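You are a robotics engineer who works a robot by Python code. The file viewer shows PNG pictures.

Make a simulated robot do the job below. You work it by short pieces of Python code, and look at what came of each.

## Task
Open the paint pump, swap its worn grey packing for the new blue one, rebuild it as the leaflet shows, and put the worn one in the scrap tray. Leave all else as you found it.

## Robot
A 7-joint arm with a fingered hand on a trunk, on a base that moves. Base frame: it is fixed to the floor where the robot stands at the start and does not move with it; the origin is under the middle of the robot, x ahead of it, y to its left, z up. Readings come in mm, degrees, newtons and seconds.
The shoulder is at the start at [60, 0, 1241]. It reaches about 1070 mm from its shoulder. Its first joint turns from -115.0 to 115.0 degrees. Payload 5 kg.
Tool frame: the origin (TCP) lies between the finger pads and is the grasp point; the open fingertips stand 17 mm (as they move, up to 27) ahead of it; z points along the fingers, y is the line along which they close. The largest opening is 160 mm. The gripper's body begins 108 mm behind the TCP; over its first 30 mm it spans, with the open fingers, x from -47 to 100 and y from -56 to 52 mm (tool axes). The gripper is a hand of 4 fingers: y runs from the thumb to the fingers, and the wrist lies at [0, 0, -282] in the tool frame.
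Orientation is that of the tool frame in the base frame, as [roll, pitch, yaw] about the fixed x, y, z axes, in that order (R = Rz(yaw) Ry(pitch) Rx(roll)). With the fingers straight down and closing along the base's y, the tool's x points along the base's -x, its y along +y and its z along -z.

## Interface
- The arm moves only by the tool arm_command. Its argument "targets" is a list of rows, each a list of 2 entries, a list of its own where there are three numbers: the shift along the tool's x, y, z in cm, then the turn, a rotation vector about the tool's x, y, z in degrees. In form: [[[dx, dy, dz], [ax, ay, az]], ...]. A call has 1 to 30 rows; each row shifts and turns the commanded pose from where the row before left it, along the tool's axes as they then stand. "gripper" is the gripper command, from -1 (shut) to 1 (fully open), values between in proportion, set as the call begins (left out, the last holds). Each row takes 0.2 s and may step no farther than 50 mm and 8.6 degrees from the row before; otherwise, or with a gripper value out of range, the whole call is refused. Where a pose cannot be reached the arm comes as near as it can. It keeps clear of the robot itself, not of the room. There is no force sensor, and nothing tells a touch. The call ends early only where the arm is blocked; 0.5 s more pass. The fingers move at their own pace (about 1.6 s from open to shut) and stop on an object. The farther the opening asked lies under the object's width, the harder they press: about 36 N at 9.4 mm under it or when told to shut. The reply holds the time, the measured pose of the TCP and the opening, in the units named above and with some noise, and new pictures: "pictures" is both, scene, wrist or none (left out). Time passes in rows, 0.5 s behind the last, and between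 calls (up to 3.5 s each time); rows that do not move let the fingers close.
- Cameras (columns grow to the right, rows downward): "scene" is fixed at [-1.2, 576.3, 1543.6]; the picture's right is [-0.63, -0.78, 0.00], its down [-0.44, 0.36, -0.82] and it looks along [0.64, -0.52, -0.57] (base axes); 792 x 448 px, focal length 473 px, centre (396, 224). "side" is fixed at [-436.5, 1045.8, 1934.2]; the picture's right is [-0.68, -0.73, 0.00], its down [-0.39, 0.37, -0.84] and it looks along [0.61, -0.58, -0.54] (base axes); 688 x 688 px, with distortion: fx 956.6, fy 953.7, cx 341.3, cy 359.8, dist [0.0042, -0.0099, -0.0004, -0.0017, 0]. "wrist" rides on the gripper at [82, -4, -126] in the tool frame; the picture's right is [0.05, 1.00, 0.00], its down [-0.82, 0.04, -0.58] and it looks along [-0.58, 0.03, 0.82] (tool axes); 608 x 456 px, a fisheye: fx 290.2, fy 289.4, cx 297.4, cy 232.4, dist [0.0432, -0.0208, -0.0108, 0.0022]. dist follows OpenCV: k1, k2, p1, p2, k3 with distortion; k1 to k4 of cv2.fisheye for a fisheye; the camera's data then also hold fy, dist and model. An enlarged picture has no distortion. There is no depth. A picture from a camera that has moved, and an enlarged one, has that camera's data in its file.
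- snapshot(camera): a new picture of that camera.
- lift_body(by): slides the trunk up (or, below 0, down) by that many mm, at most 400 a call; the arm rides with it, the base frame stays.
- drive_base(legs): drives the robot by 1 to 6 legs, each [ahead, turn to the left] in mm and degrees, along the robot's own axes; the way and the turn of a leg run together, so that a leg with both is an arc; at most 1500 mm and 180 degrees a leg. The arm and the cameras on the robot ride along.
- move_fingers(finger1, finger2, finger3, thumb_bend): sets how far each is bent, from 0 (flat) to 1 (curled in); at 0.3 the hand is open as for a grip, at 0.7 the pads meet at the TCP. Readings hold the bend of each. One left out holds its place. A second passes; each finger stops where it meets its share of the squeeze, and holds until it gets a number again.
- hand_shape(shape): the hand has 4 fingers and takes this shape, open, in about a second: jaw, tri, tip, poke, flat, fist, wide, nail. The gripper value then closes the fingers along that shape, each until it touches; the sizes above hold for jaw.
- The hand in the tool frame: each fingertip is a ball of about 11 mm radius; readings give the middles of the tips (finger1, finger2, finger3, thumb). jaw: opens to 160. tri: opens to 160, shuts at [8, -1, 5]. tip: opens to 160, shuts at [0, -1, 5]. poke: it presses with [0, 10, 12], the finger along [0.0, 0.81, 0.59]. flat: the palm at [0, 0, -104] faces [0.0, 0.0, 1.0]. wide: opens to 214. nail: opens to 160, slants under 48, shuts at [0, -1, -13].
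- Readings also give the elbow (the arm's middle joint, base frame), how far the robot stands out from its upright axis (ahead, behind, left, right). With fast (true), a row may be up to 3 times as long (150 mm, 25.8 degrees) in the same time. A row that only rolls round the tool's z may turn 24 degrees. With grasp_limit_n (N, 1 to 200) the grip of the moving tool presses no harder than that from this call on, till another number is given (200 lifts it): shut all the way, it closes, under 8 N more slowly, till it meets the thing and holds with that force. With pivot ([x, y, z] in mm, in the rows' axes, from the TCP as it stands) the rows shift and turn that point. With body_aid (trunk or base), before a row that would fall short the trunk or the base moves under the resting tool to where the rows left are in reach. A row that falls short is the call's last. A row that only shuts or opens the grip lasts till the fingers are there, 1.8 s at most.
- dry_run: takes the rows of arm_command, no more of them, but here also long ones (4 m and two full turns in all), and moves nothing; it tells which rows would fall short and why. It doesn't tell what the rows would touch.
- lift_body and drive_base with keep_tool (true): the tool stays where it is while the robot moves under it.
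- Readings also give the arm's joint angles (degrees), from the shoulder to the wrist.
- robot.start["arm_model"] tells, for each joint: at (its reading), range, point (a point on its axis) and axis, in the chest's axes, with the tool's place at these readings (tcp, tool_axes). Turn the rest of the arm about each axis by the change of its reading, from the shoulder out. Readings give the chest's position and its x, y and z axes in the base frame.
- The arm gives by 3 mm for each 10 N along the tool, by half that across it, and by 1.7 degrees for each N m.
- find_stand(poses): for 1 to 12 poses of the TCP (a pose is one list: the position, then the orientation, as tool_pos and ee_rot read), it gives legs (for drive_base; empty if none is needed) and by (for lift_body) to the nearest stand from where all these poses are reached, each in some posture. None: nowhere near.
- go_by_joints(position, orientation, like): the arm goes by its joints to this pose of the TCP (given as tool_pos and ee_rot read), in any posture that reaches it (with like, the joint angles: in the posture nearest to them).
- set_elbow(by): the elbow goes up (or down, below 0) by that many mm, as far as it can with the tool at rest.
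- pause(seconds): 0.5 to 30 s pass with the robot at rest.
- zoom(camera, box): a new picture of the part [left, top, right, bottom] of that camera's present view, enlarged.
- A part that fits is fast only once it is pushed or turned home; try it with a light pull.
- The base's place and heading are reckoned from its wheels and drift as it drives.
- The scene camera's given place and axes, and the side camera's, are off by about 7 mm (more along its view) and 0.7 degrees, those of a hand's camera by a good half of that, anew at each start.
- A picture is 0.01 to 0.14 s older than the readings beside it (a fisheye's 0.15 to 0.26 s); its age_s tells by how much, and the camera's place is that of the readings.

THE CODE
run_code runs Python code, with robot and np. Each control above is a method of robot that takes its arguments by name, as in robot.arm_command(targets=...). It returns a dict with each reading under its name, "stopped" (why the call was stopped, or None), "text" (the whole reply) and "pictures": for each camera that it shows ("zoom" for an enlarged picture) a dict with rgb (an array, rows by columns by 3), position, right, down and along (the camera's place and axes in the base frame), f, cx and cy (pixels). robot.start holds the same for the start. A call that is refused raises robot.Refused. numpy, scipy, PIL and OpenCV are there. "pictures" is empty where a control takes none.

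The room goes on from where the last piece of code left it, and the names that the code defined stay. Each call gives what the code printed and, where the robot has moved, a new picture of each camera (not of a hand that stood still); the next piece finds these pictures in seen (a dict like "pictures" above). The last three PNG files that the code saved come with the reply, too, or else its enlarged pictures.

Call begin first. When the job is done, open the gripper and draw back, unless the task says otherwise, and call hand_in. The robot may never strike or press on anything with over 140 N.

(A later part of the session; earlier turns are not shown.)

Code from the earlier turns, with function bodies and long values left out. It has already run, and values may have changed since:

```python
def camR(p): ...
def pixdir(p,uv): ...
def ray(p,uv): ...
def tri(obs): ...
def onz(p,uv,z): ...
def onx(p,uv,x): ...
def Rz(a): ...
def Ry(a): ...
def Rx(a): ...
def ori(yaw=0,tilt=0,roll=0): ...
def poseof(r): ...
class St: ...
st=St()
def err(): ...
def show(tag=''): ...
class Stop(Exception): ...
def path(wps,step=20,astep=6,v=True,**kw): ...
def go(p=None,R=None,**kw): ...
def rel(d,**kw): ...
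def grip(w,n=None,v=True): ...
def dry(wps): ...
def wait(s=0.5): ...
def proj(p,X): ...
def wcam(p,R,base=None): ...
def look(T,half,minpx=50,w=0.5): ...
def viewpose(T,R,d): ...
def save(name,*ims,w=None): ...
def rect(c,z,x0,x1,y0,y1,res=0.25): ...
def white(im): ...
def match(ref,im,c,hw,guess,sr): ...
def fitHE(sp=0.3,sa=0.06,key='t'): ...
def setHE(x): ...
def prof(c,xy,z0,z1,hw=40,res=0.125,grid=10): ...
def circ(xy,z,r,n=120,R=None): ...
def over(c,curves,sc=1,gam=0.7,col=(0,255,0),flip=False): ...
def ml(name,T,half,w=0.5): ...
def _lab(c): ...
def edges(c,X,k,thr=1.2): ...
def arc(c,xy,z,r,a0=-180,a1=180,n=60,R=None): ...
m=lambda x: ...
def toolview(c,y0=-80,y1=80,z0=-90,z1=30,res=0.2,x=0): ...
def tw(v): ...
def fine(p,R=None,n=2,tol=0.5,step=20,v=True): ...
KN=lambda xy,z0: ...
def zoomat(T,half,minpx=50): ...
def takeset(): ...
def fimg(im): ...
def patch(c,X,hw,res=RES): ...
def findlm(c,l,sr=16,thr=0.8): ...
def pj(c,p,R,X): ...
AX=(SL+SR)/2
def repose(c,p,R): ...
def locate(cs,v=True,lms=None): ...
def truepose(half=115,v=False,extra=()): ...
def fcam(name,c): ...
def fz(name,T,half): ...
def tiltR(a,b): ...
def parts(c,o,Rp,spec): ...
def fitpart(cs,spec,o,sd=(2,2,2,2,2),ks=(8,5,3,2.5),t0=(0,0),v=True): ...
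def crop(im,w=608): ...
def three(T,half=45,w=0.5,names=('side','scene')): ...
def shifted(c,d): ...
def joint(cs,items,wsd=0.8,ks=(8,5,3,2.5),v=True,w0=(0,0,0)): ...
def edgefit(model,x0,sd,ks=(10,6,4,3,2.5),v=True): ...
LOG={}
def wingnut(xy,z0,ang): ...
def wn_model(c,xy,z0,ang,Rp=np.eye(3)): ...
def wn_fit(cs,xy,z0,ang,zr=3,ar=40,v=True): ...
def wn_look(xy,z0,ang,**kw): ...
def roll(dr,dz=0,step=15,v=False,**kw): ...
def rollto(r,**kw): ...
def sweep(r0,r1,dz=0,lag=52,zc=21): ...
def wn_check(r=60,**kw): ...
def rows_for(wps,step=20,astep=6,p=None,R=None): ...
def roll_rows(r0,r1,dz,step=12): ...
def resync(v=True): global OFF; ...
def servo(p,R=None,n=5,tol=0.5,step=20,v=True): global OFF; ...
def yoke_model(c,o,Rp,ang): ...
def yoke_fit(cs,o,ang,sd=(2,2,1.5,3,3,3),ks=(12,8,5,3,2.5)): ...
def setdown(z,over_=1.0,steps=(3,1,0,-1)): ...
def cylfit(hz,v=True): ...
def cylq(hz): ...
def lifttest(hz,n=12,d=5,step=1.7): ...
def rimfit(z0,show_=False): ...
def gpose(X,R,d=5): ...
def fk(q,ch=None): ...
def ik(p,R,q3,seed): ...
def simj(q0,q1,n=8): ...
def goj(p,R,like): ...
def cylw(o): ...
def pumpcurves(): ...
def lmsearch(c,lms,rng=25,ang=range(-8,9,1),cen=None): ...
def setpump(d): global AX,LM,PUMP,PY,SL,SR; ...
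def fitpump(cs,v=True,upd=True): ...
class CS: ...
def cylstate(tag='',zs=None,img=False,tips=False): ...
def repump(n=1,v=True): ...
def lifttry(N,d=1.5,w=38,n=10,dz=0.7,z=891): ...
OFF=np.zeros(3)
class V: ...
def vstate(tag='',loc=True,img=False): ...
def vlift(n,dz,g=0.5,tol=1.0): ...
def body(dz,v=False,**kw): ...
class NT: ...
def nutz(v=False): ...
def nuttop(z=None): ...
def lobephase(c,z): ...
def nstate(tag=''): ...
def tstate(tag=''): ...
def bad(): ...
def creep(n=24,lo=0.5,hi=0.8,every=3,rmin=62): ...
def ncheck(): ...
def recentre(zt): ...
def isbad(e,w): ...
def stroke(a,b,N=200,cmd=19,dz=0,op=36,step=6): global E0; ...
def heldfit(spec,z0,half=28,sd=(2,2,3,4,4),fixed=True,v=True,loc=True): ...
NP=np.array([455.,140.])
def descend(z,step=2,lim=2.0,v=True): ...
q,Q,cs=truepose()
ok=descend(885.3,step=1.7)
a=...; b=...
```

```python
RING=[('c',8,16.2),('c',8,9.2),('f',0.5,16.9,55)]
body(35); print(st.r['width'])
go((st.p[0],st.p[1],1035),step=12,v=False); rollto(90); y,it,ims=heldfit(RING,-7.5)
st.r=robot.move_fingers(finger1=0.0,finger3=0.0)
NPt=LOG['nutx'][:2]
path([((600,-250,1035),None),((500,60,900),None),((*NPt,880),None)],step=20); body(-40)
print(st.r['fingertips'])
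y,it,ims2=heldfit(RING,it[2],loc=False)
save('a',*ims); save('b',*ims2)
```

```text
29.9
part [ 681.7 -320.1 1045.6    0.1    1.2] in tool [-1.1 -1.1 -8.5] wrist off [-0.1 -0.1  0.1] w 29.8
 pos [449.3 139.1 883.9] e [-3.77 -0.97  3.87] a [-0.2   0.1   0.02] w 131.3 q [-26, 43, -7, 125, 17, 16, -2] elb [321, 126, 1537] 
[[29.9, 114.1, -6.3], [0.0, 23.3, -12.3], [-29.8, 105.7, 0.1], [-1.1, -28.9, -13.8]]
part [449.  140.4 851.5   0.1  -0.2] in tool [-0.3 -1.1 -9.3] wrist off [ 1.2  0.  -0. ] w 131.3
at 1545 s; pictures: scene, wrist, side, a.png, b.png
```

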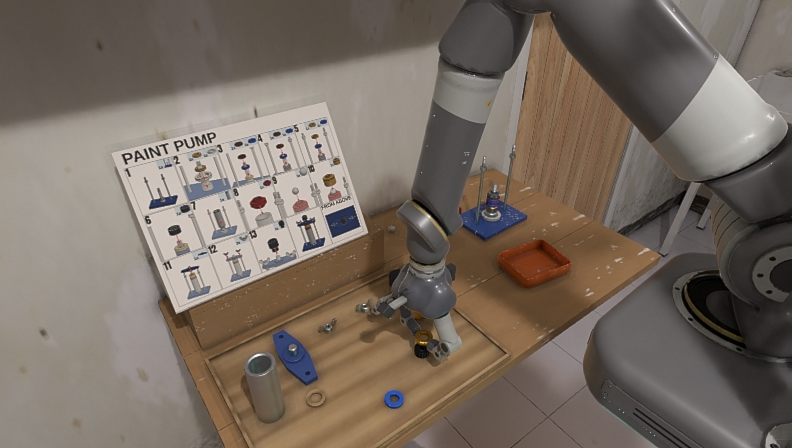

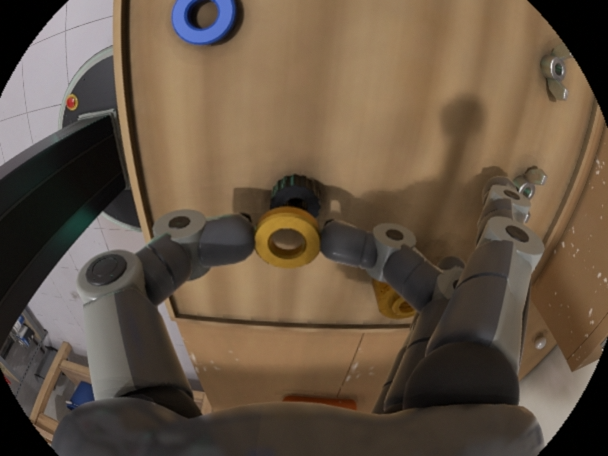

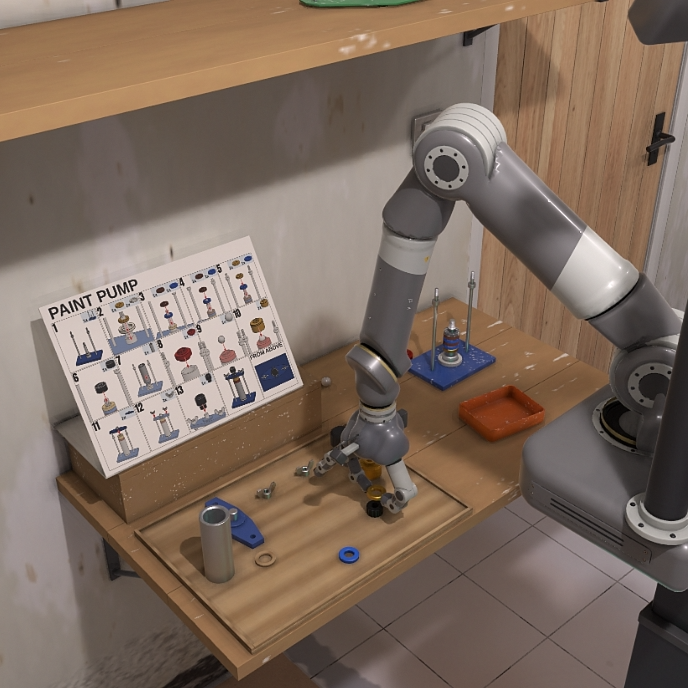

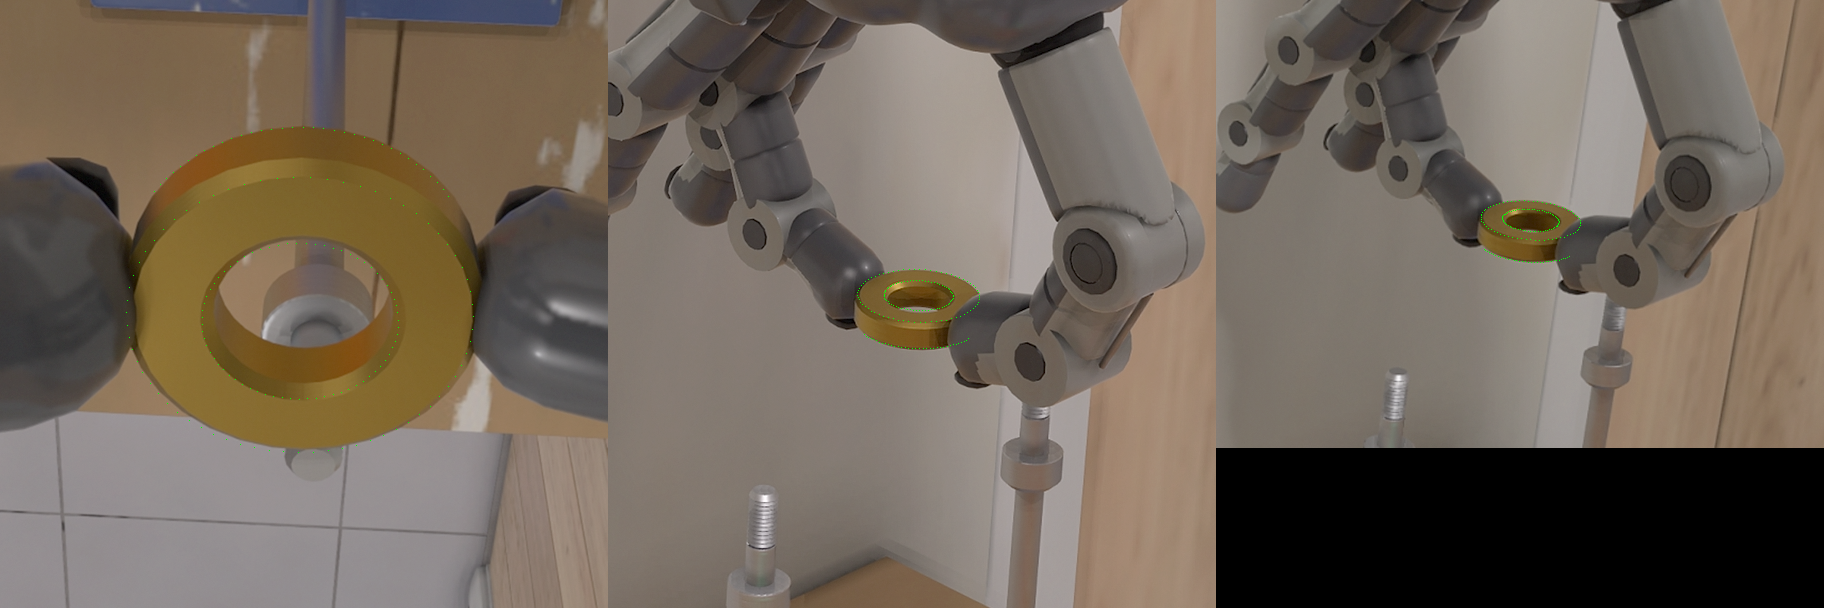

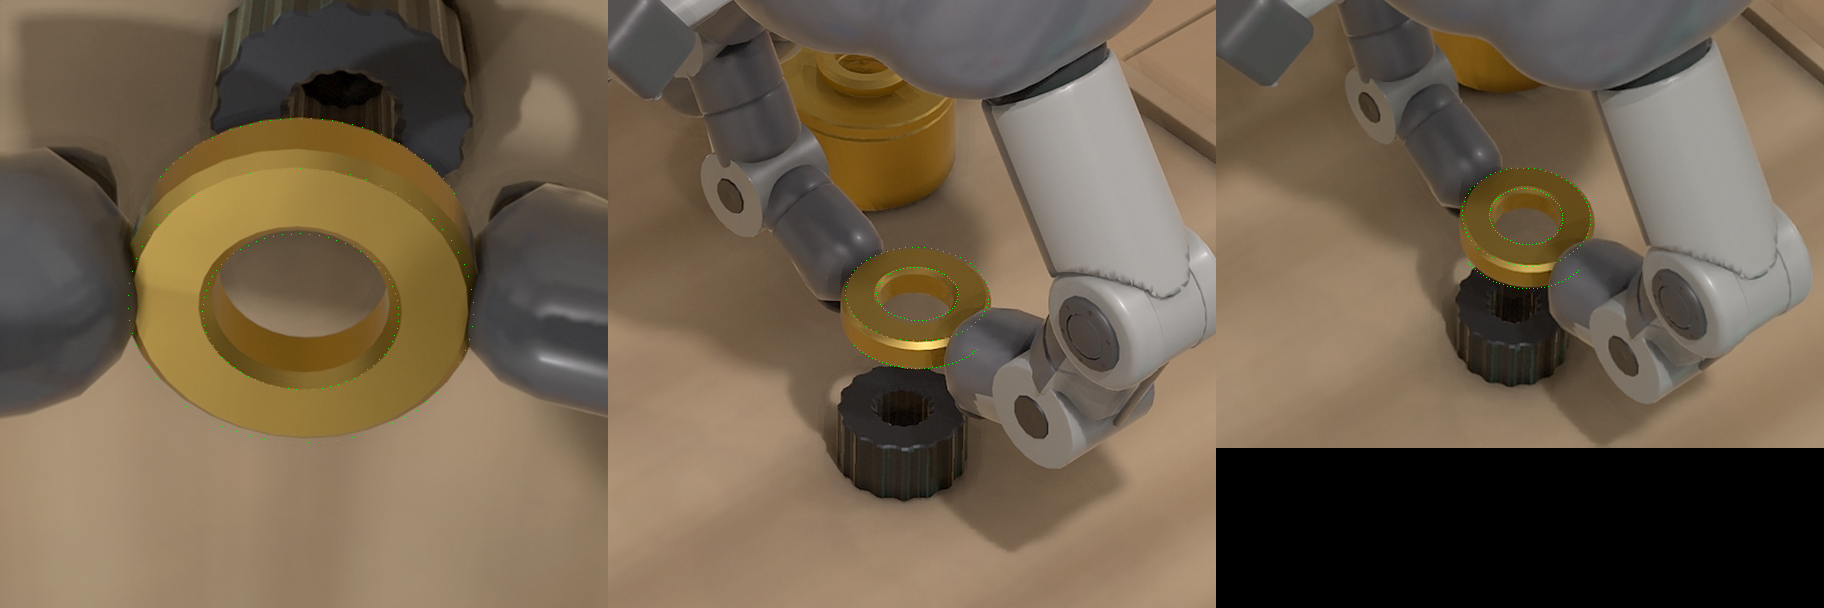

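```python
def idle(zmax=-10,n=5):
    for i in range(n):
        t=np.array(st.r['fingertips'])
        if max(t[0,2],t[2,2])<zmax: break
        st.r=robot.move_fingers(finger1=0.0,finger3=0.0)
    print('idle',np.array(st.r['fingertips'])[[0,2]].tolist())
idle()
rel((NPt[0]-y[0],NPt[1]-y[1],830-y[2]),step=6,v=False)
y,it,ims=heldfit(RING,it[2],loc=False)
rel((NPt[0]-y[0],NPt[1]-y[1],824.3-y[2]),step=2,v=False)
y,it,ims=heldfit(RING,it[2],loc=False)
save('a',*ims)
```

```text
idle [[30.0, 122.7, -14.0], [-30.3, 116.3, -7.6]]
part [453.6 139.3 828.4   0.8  -0.3] in tool [-1.  -1.2 -7.9] wrist off [0.8 0.2 0.1] w 140.1
part [453.5 139.8 824.6   0.8  -0.2] in tool [-0.8 -1.2 -8.1] wrist off [1.3 0.4 0. ] w 140.1
at 1552 s; pictures: scene, wrist, side, a.png
```

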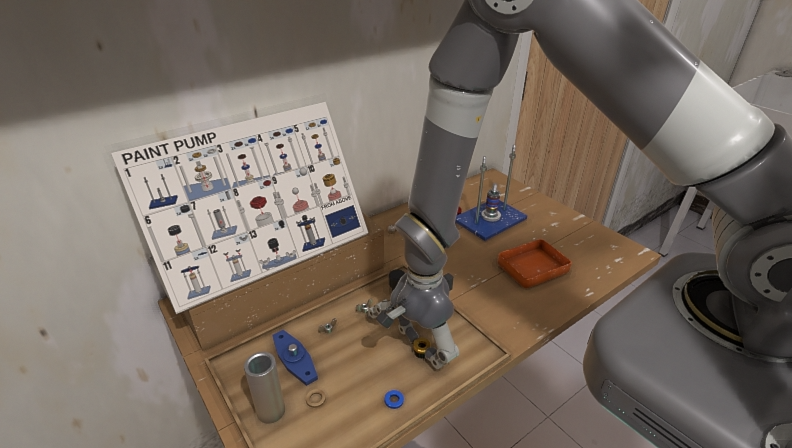

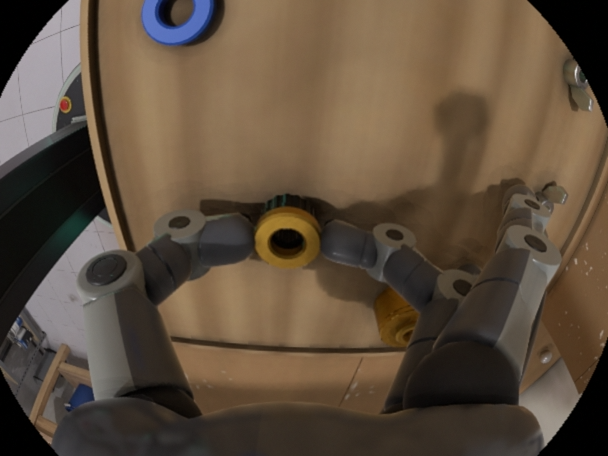

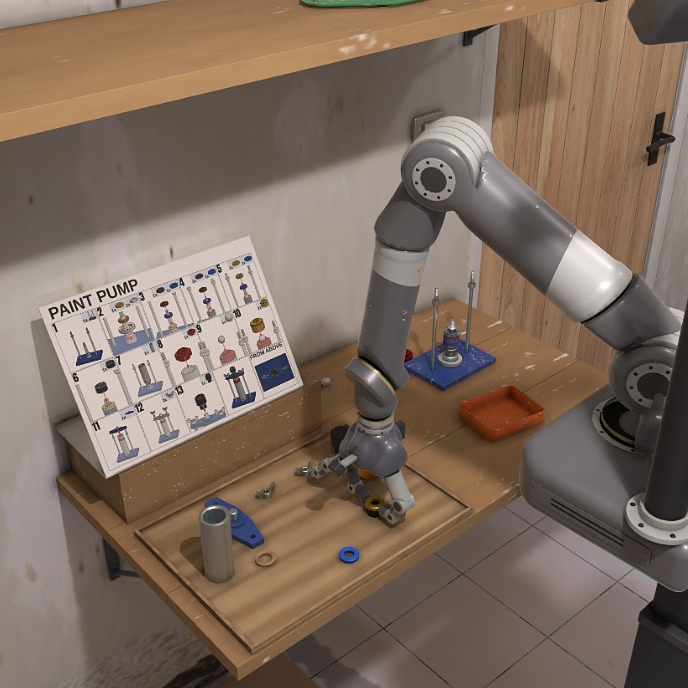

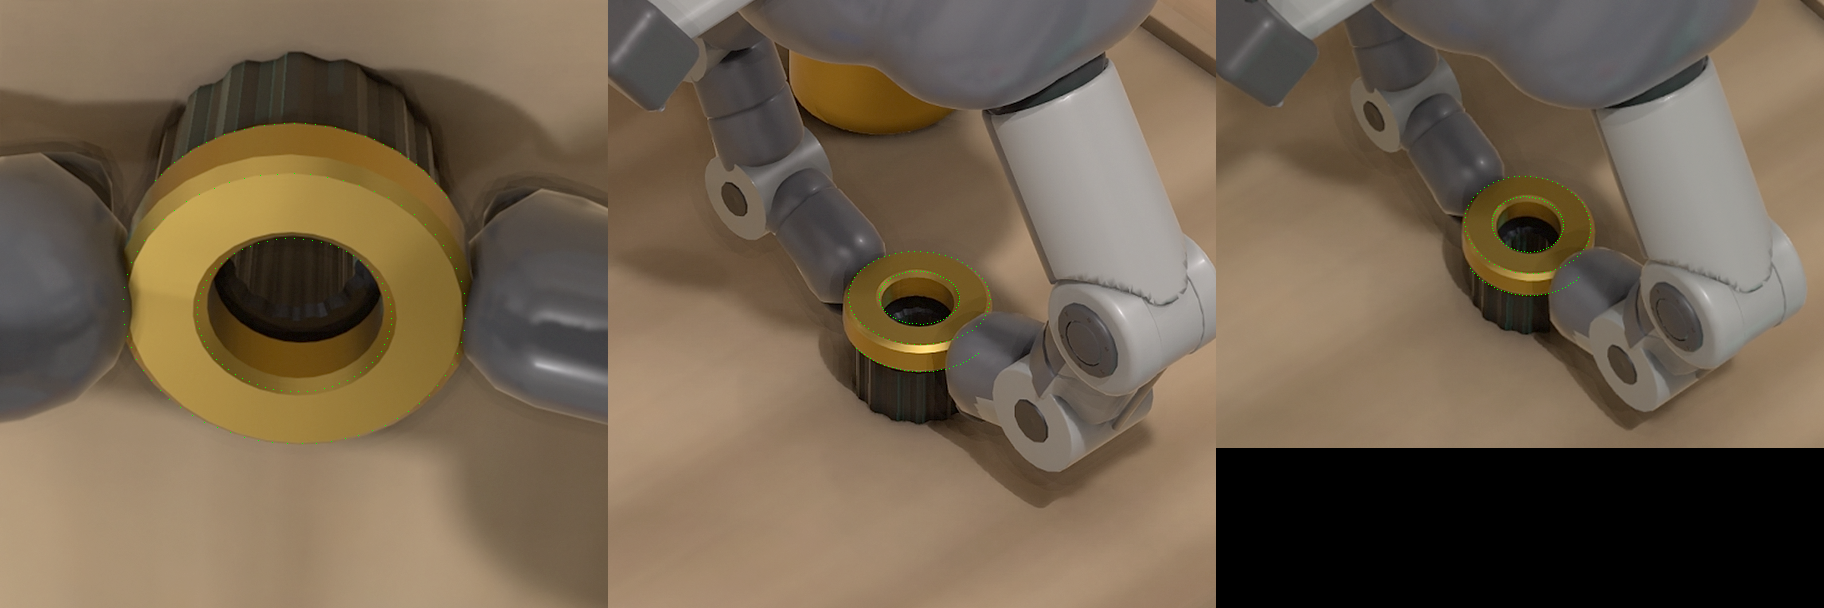

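```python
rel((0,0,-0.7),v=False); grip(46); wait(0.5); LOG['gland']=(tw((0,0,0)),st.R.copy())
rel((0,0,40),step=8,v=False)
cs=[look(np.r_[NPt,828],28),fz('side',np.r_[NPt,828],36),fz('scene',np.r_[NPt,828],36)]
w0,ys,ims2=joint(cs,[(RING,np.r_[NPt,823.8],(3,3,1,1,1))],wsd=1,ks=(16,10,6,4,3)); LOG['glandx']=ys[0]
def sync():
    ps=[]
    for i in range(2): wait(0.5); ps.append(poseof(st.r)[0])
    global OFF; st.p=np.mean(ps,0); OFF=np.zeros(3)
body(5); sync(); print(st.r['trunk travel left (down, up)'])
path([((*NPt,900),None),((600,-250,1050),None),((*AX,1050),None)],step=25,v=False)
rollto(80); servo((*AX,960),None,step=12); servo((*AX,890),None,step=8)
ok=descend(879,step=1.7)
a=fz('side',np.r_[AX,1000],85); b=prof(fz('side',np.r_[AX,900],50),AX,860,930,hw=40,res=0.125)
save('a',a,b,ims2[1])
```

```text
grip 46 -> 47.1 [[0.4, 33.4, -11.6], [-0.4, -35.7, -13.8]] [-2.88  0.22  1.77]
fit [  1.22   0.26  -0.21 453.07 140.69 824.29   0.82   0.45] inl 261/525 med 0.88
[-855.0, 135.0]
servo err [ 0.33 -0.37  0.18] OFF [0.27 0.51 0.87] it 1
servo err [-0.1   0.34  0.14] OFF [1.02 0.34 1.33] it 2
down [  0.    0.2 888.4] [ 0.1 -0.1 -0. ] [-0.11  0.08 -0.08]
down [  0.1   0.2 886.2] [ 0.2 -0.1 -0.4] [-0.11  0.08 -0.08]
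down [ -0.3   0.6 884.5] [-0.2  0.3 -0.4] [-0.11  0.08 -0.08]
down [ -0.2   0.5 882.4] [-0.1  0.6 -0.9] [-0.11  0.08 -0.08]
down [ -0.   -0.  881.2] [-0.   0.3 -0.4] [-0.11  0.08 -0.08]
down [  0.   -0.1 879. ] [ 0.   0.2 -0.9] [-0.11  0.08 -0.08]
at 1580 s; pictures: scene, wrist, side, a.png
```

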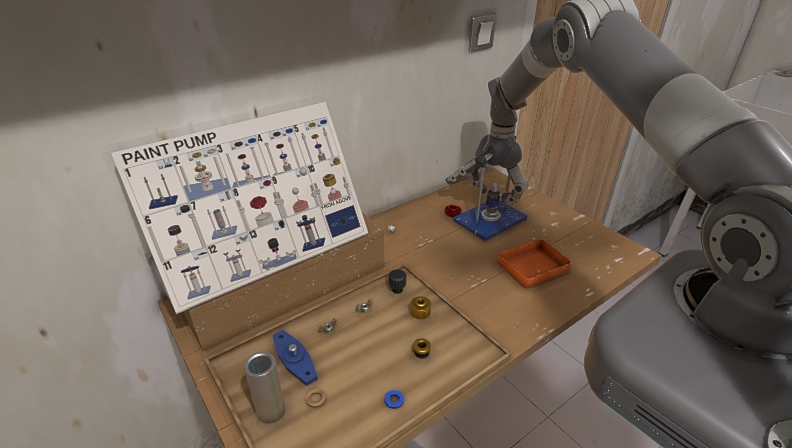

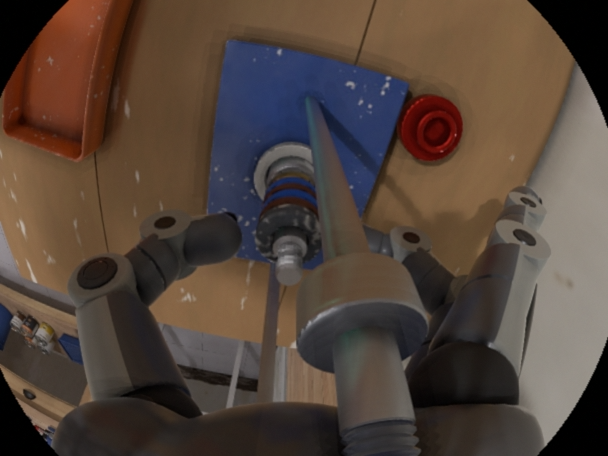

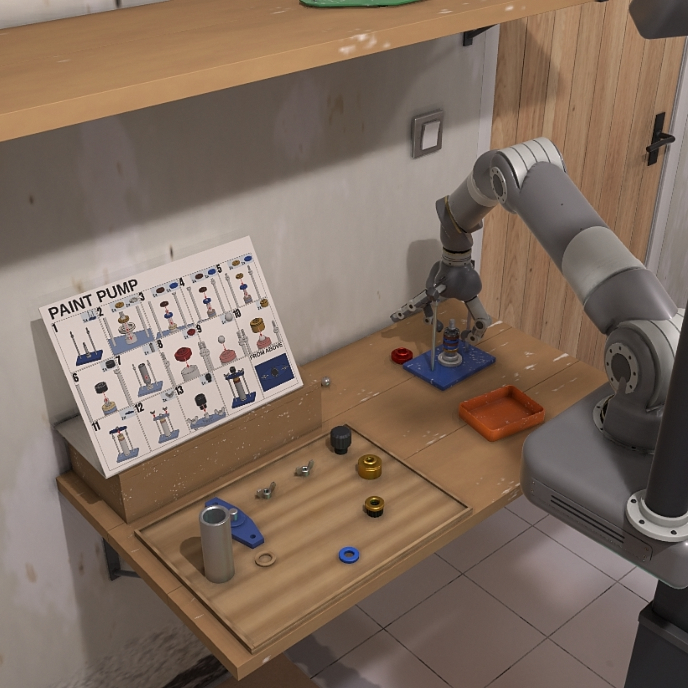

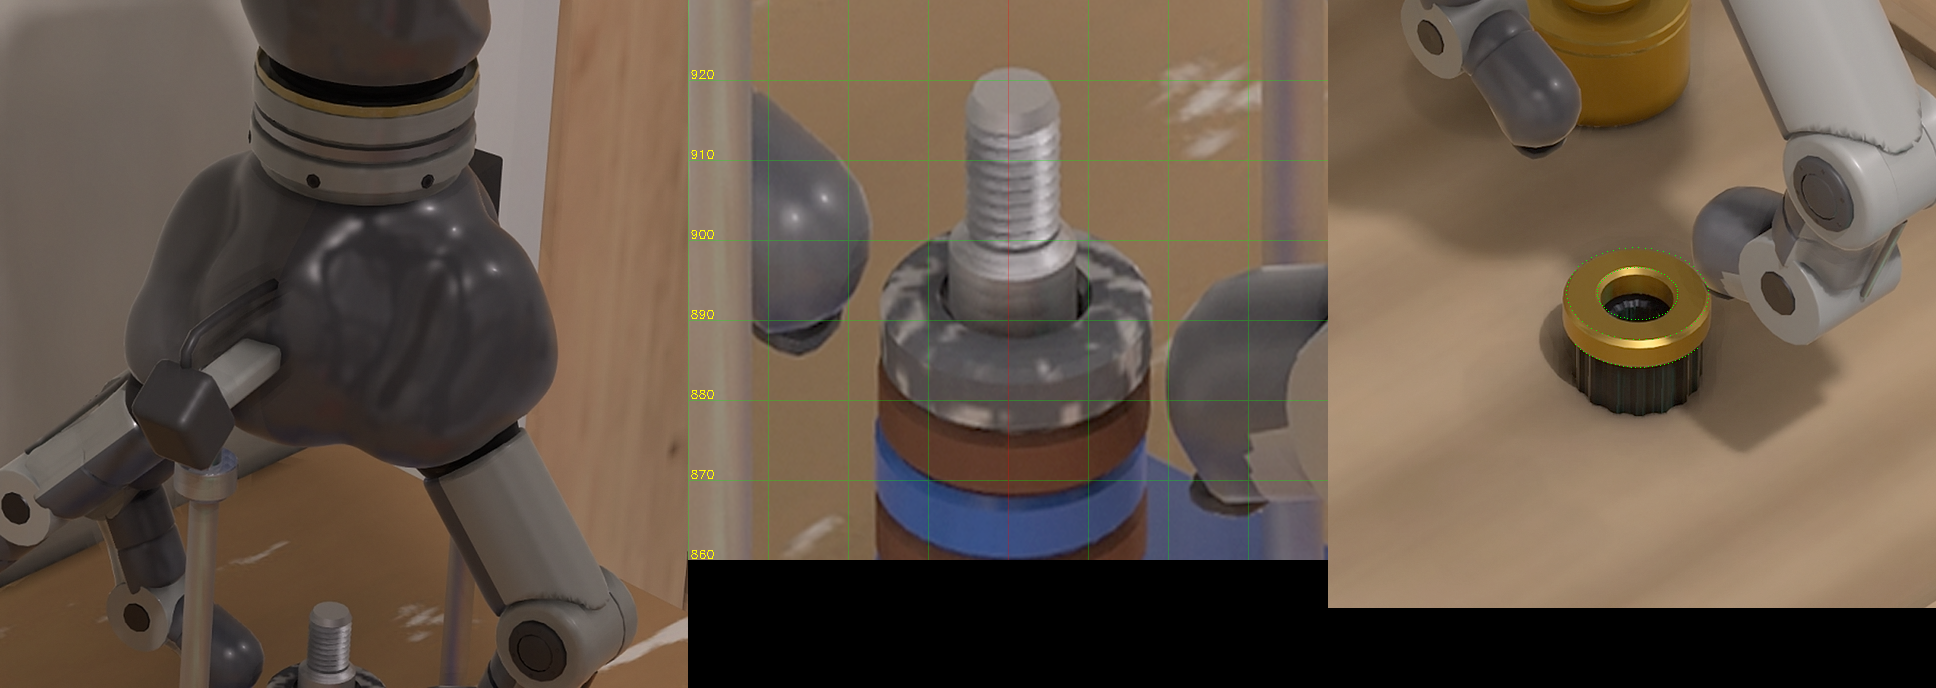

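```python
rel((0,0,-1.2),v=False); q,Q,cs=truepose(); print(q-[*AX,0],q-st.p,err()[1])
grip(39,4,v=False); grip(20,4); wait(0.5); print(st.r['width'],err()[0])
a=prof(fz('side',np.r_[AX,900],50),AX,860,930,hw=40,res=0.125)
body(5); wait(0.5); print(st.r['width'],err()[0])
b=prof(fz('side',np.r_[AX,900],50),AX,860,930,hw=40,res=0.125)
save('a',a,b,look((*AX,893),30))
```

```text
[  0.12  -0.13 877.85] [1.91 0.29 0.9 ] [-0.11  0.08 -0.08]
grip 20 -> 28.4 [[-0.7, 23.4, -12.6], [-0.3, -26.6, -13.9]] [1.34 0.5  0.55]
26.6 [1.24 0.5  0.75]
26.6 [ 2.04 -0.6   1.15]
at 1586 s; pictures: scene, wrist, side, a.png
```

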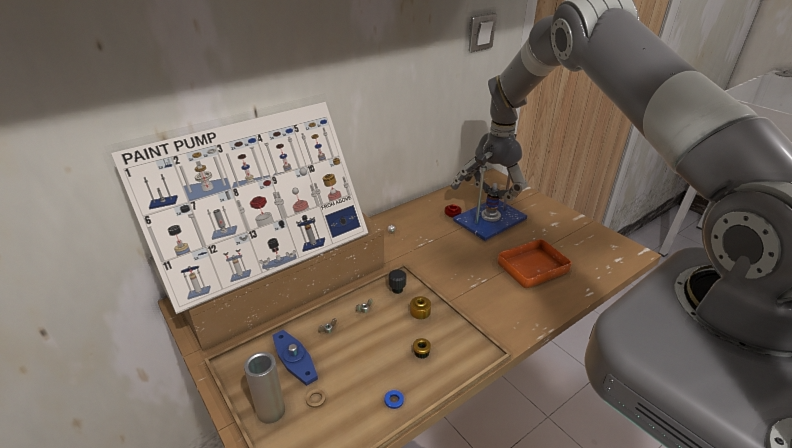

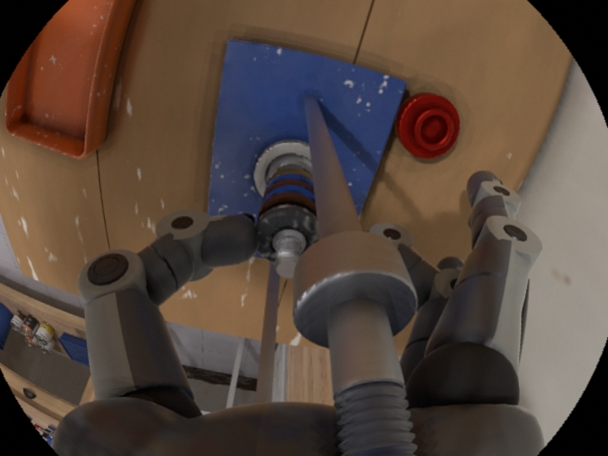

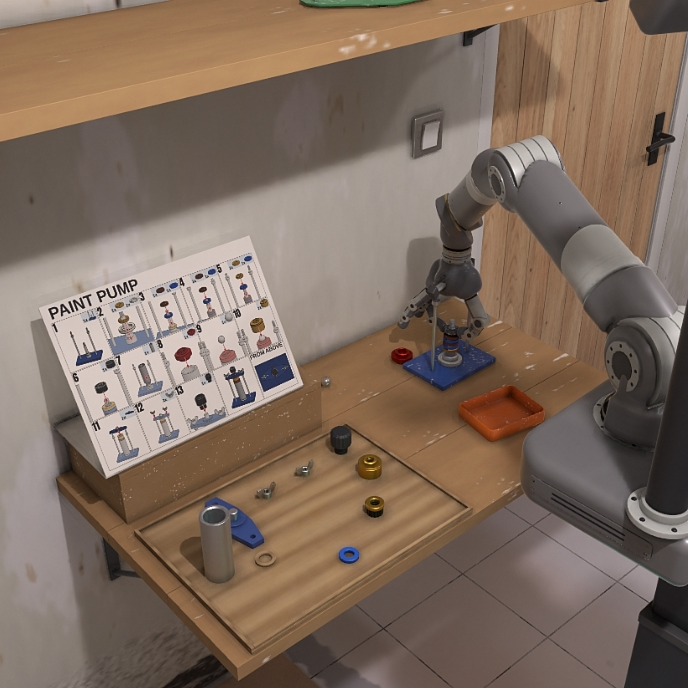

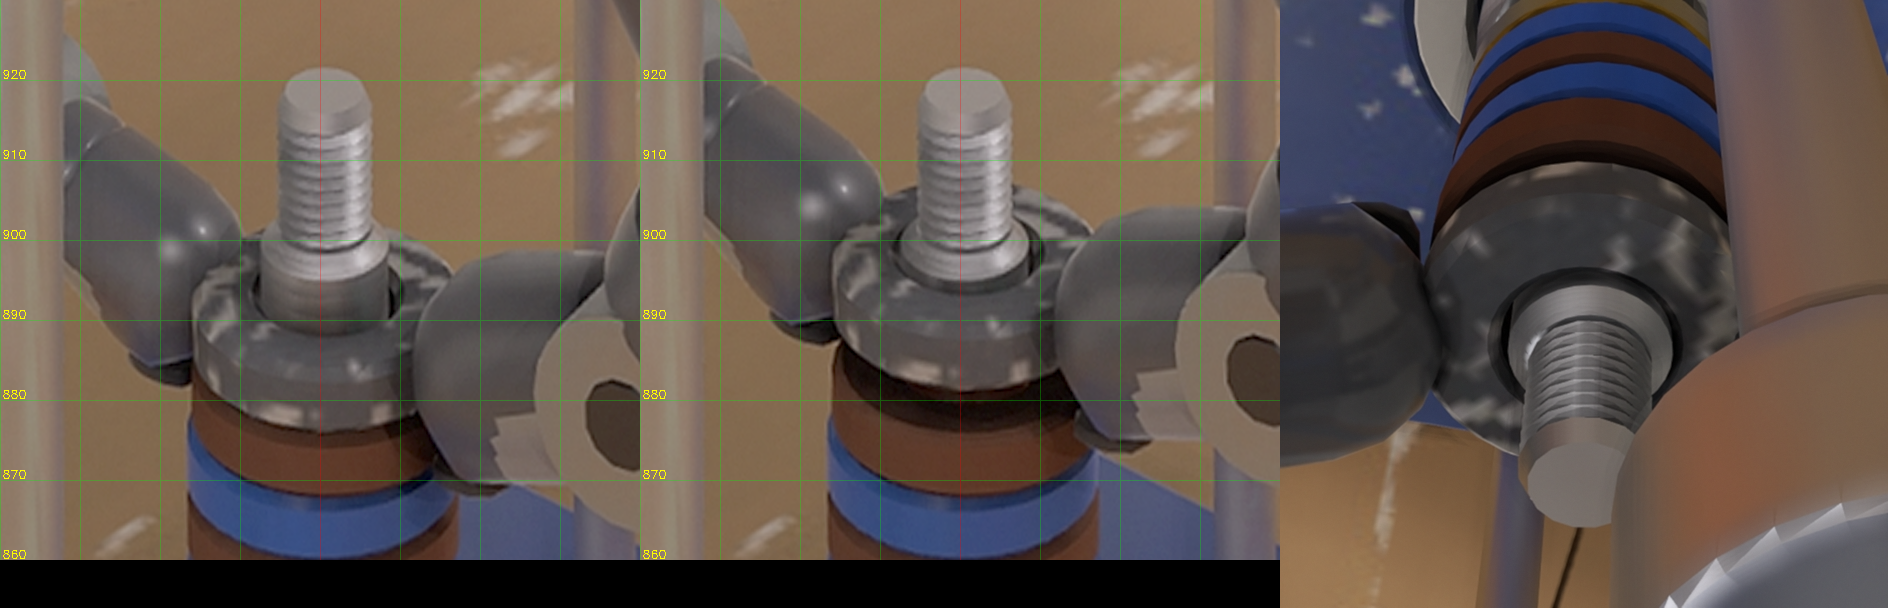

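```python
body(40); print(st.r['width'])
go((st.p[0],st.p[1],1035),step=12,v=False); rollto(90); y,it,ims=heldfit(RING,-7.5)
a=prof(fz('side',np.r_[AX,880],50),AX,835,925,hw=30,res=0.15)
idle()
GP=np.array([545.,-110.])
path([((600,-250,1035),None),((*GP,880),None)],step=20); body(-45); sync()
go((*GP,815),step=8,v=False)
y,it,ims2=heldfit(RING,it[2],loc=False); print(st.r['fingertips'])
save('a',ims[0],ims[1],a); save('b',*ims2)
```

```text
26.1
part [ 682.2 -320.  1043.3    0.4    0.5] in tool [-0.3 -1.5 -7.7] wrist off [-0.1 -0.1  0.1] w 26.1
idle [[30.0, 120.6, -11.8], [-30.2, 119.7, -11.4]]
 pos [ 545.8 -110.8  880.3] e [ 0.81 -0.84  0.35] a [-0.2   0.11 -0.08] w 135.3 q [4, 50, -11, 110, 14, 26, -36] elb [377, -28, 1511] 
part [ 543.7 -110.   822.6    1.2    0.6] in tool [-0.4 -1.3 -7.2] wrist off [ 0.3 -0.   0. ] w 135.3
[[30.0, 120.6, -11.8], [-0.7, 23.4, -12.6], [-29.9, 121.0, -11.2], [0.9, -26.7, -13.9]]
at 1601 s; pictures: scene, wrist, side, a.png, b.png
```

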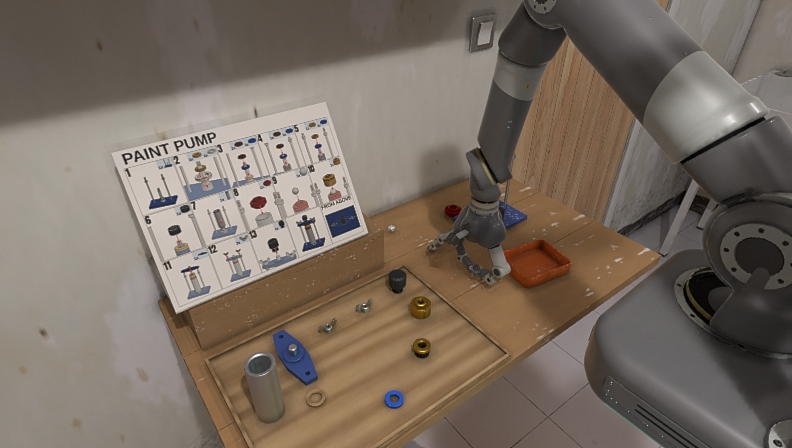

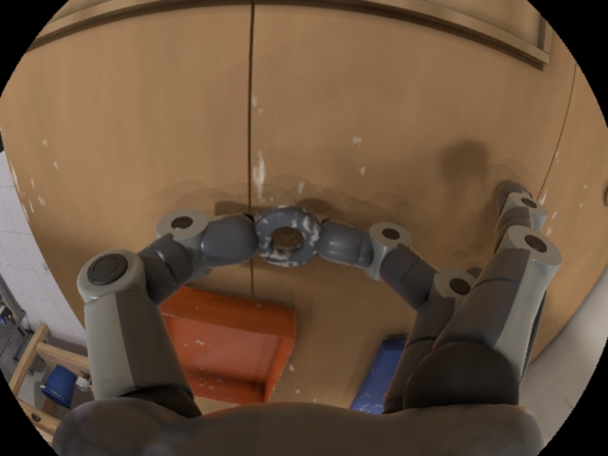

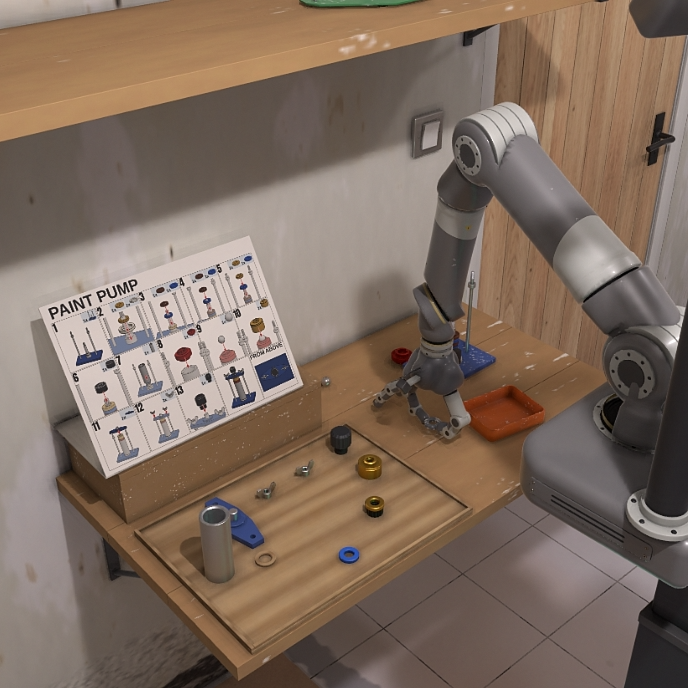

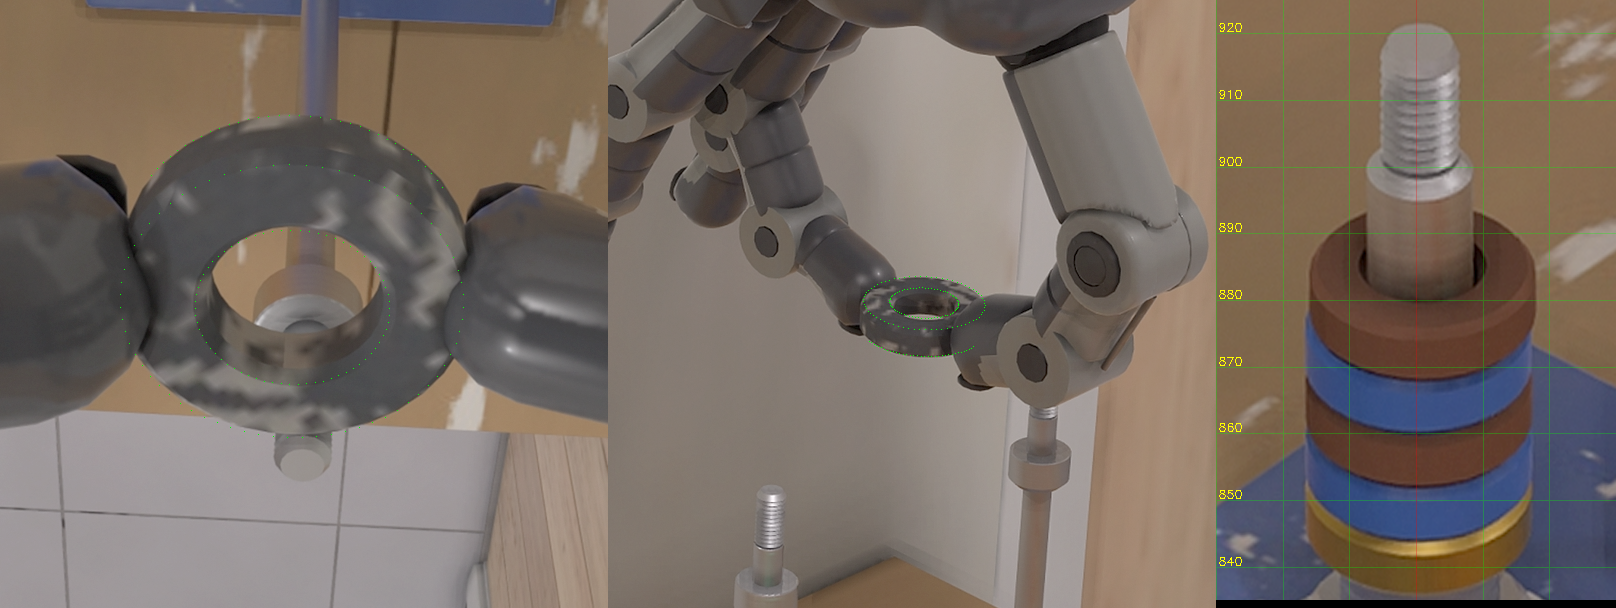

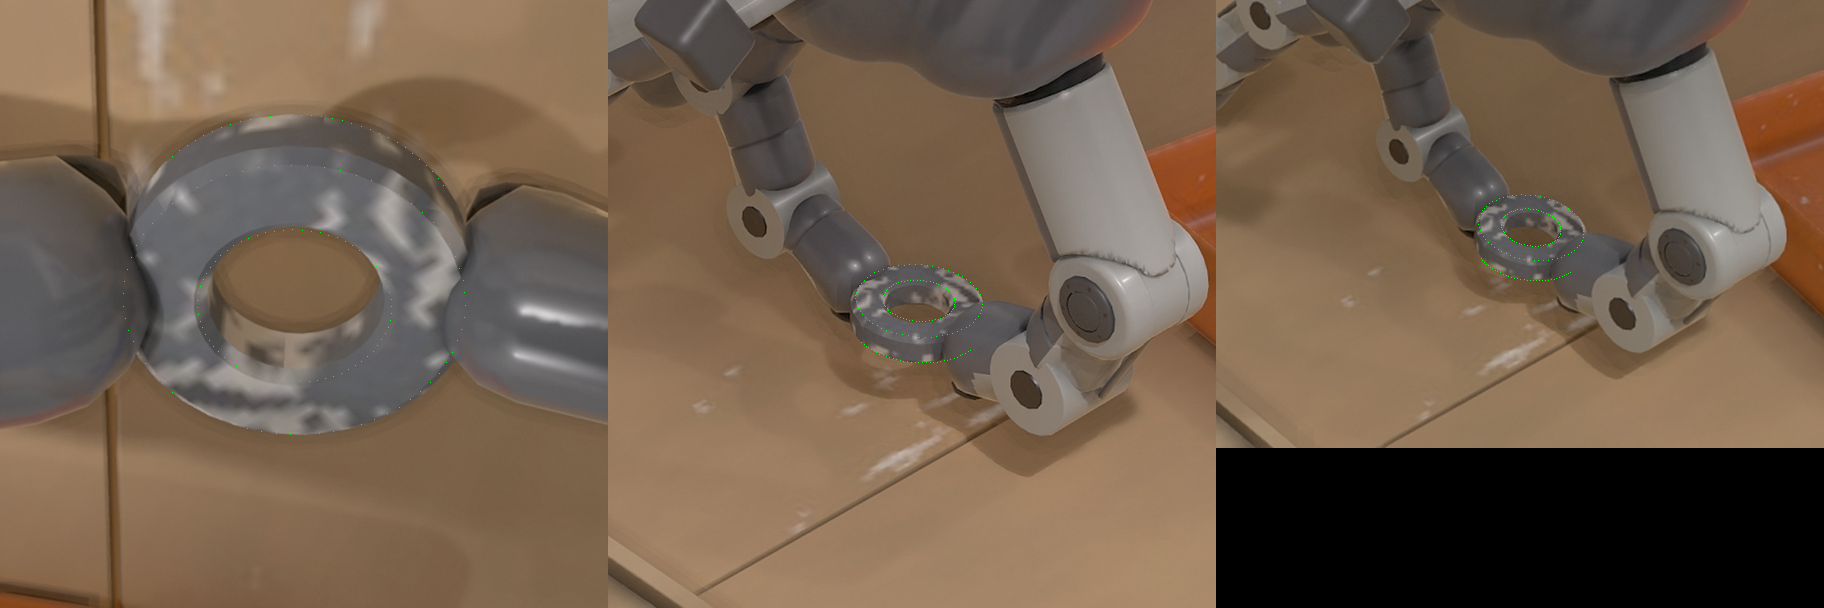

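```python
rel((0,0,-(y[2]+it[2]-801.3)),step=4); 
grip(46); wait(0.7)
def flatfit(xy,z,spec=RING,half=28,sd=(4,4,0.5,0.5,0.5),v=True):
    T=np.r_[xy,z+4]; cs=[look(T,half,minpx=40),fz('side',T,half+8),fz('scene',T,half+8)]
    w0,ys,ims=joint(cs,[(spec,np.r_[xy,z],sd)],wsd=1,ks=(24,16,10,6,4,3),v=False); y=ys[0]
    it=cs[0]['tR'].T@(y[:3]-cs[0]['tp']-w0)
    if v: print('part',np.round(y,1),'in tool',np.round(it,1),'wrist off',np.round(w0,1),'w',st.r['width'])
    return y,it,ims
y,it,ims=flatfit(y[:2],800.3)
save('a',*ims)
```

```text
pos [ 544.5 -110.1  801.3] e [-0.52 -0.11  0.35] a [-0.1   0.1  -0.08] w 135.3 q [5, 54, -9, 108, 17, 23, -36] elb [396, -35, 1442] 
grip 46 -> 47.3 [[-0.2, 34.5, -10.3], [0.0, -36.3, -13.5]] [-0.32 -0.01  0.05]
part [ 543.6 -110.6  800.2    0.2    0.1] in tool [-0.3 -1.8  1.6] wrist off [ 0.7 -0.4  0.8] w 47.3
at 1605 s; pictures: scene, wrist, side, a.png
```

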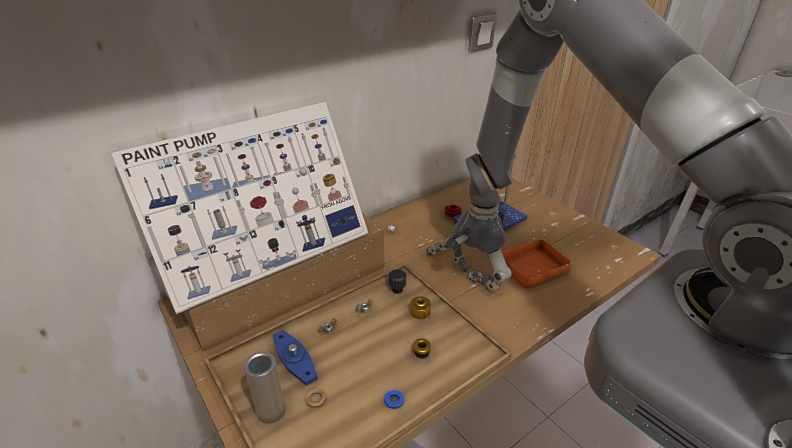

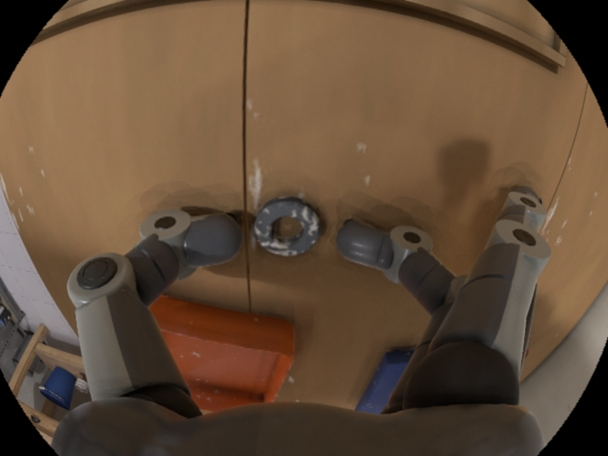

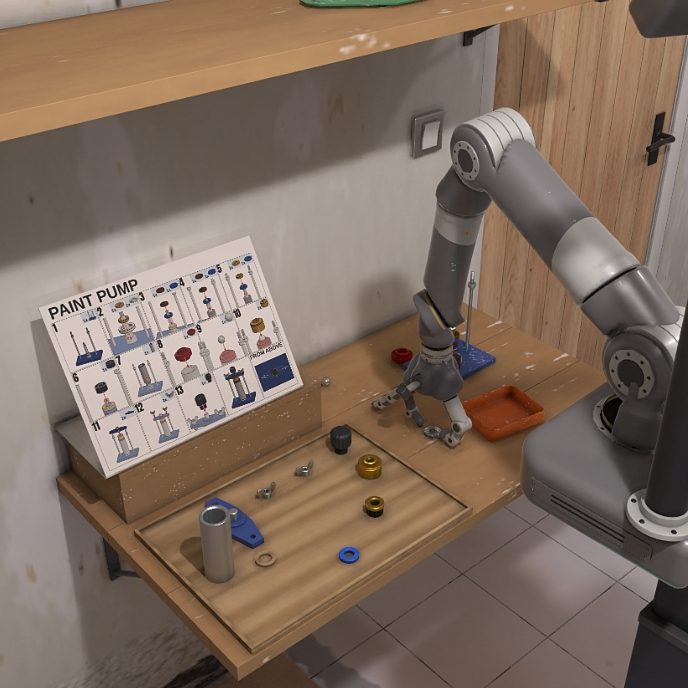

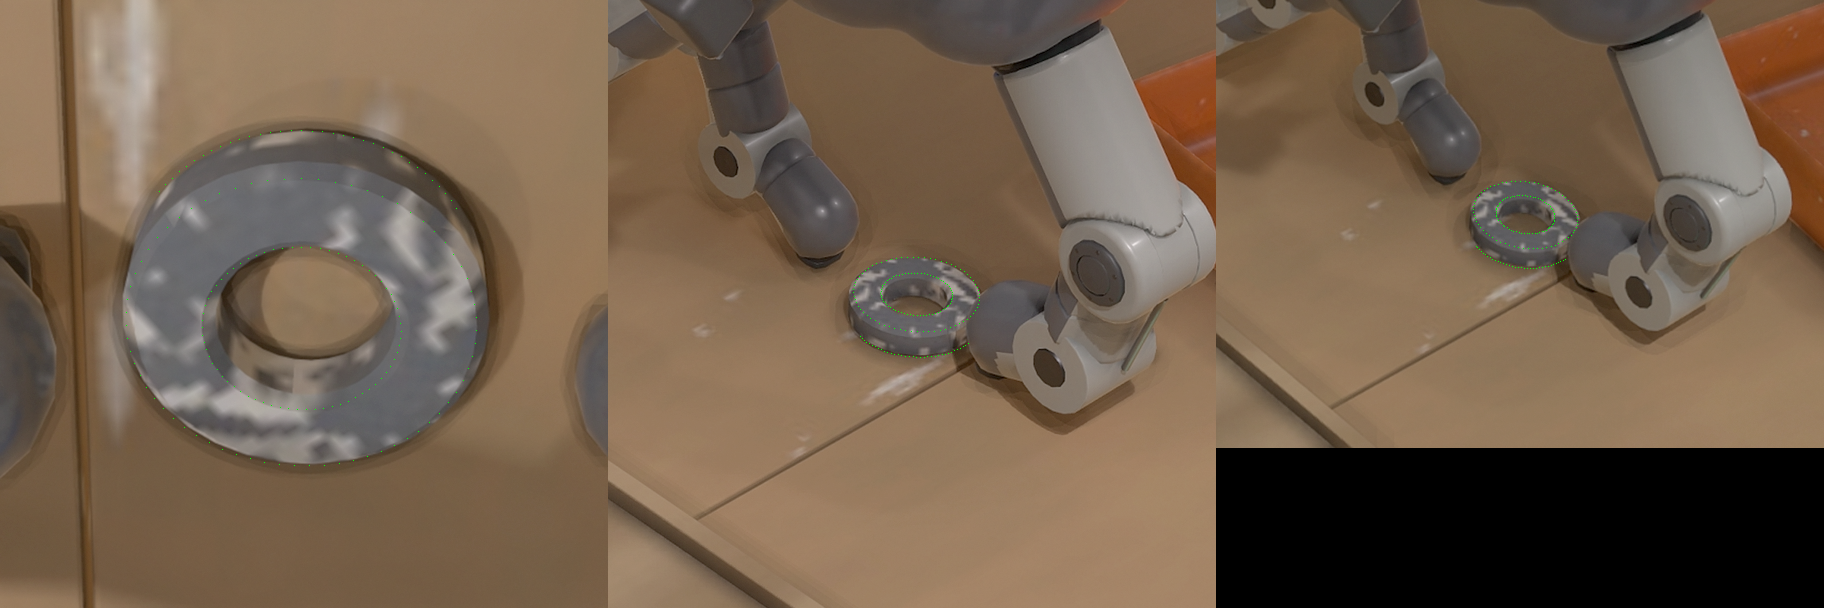

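```python
rel(st.R@[it[0],it[1]+1,0]+[0,0,-2.6],step=2)
grip(0,5); print(st.r['fingertips']); show()
rel((0,0,8),step=8); wait(0.5); print(st.r['fingertips'])
y,it,ims=heldfit(RING,0,loc=False,sd=(2,2,3,8,8))
save('a',*ims)
```

```text
pos [ 544.9 -110.5  799.5] e [ 0.69 -0.23  1.15] a [-0.1   0.1  -0.08] w 47.5 q [5, 55, -9, 108, 17, 23, -36] elb [394, -34, 1439] 
grip 0 -> 24.7 [[0.0, 21.2, -11.6], [0.0, -27.9, -13.8]] [2.09 0.47 2.85]
[[29.8, 116.3, -7.6], [0.0, 21.2, -11.6], [-29.6, 115.7, -7.9], [0.0, -27.9, -13.8]]
 pos [ 546.3 -109.8  801.2] e [2.09 0.47 2.85] a [-0.11 -0.3   0.02] w 24.7 q [5, 54, -9, 108, 17, 22, -36] elb [395, -35, 1442] 
 pos [ 544.2 -110.2  808.1] e [-0.01  0.07  1.75] a [-0.11 -0.3   0.02] w 22.7 q [5, 53, -9, 108, 17, 22, -36] elb [392, -33, 1449] 
[[30.3, 107.2, -1.3], [0.0, 21.2, -11.6], [-30.5, 104.4, 0.2], [0.1, -27.2, -13.3]]
part [ 543.4 -112.6  804.5    0.2    1.5] in tool [-1.5 -1.1  3.1] wrist off [-0.8 -0.2 -0. ] w 22.5
at 1609 s; pictures: scene, wrist, side, a.png
```

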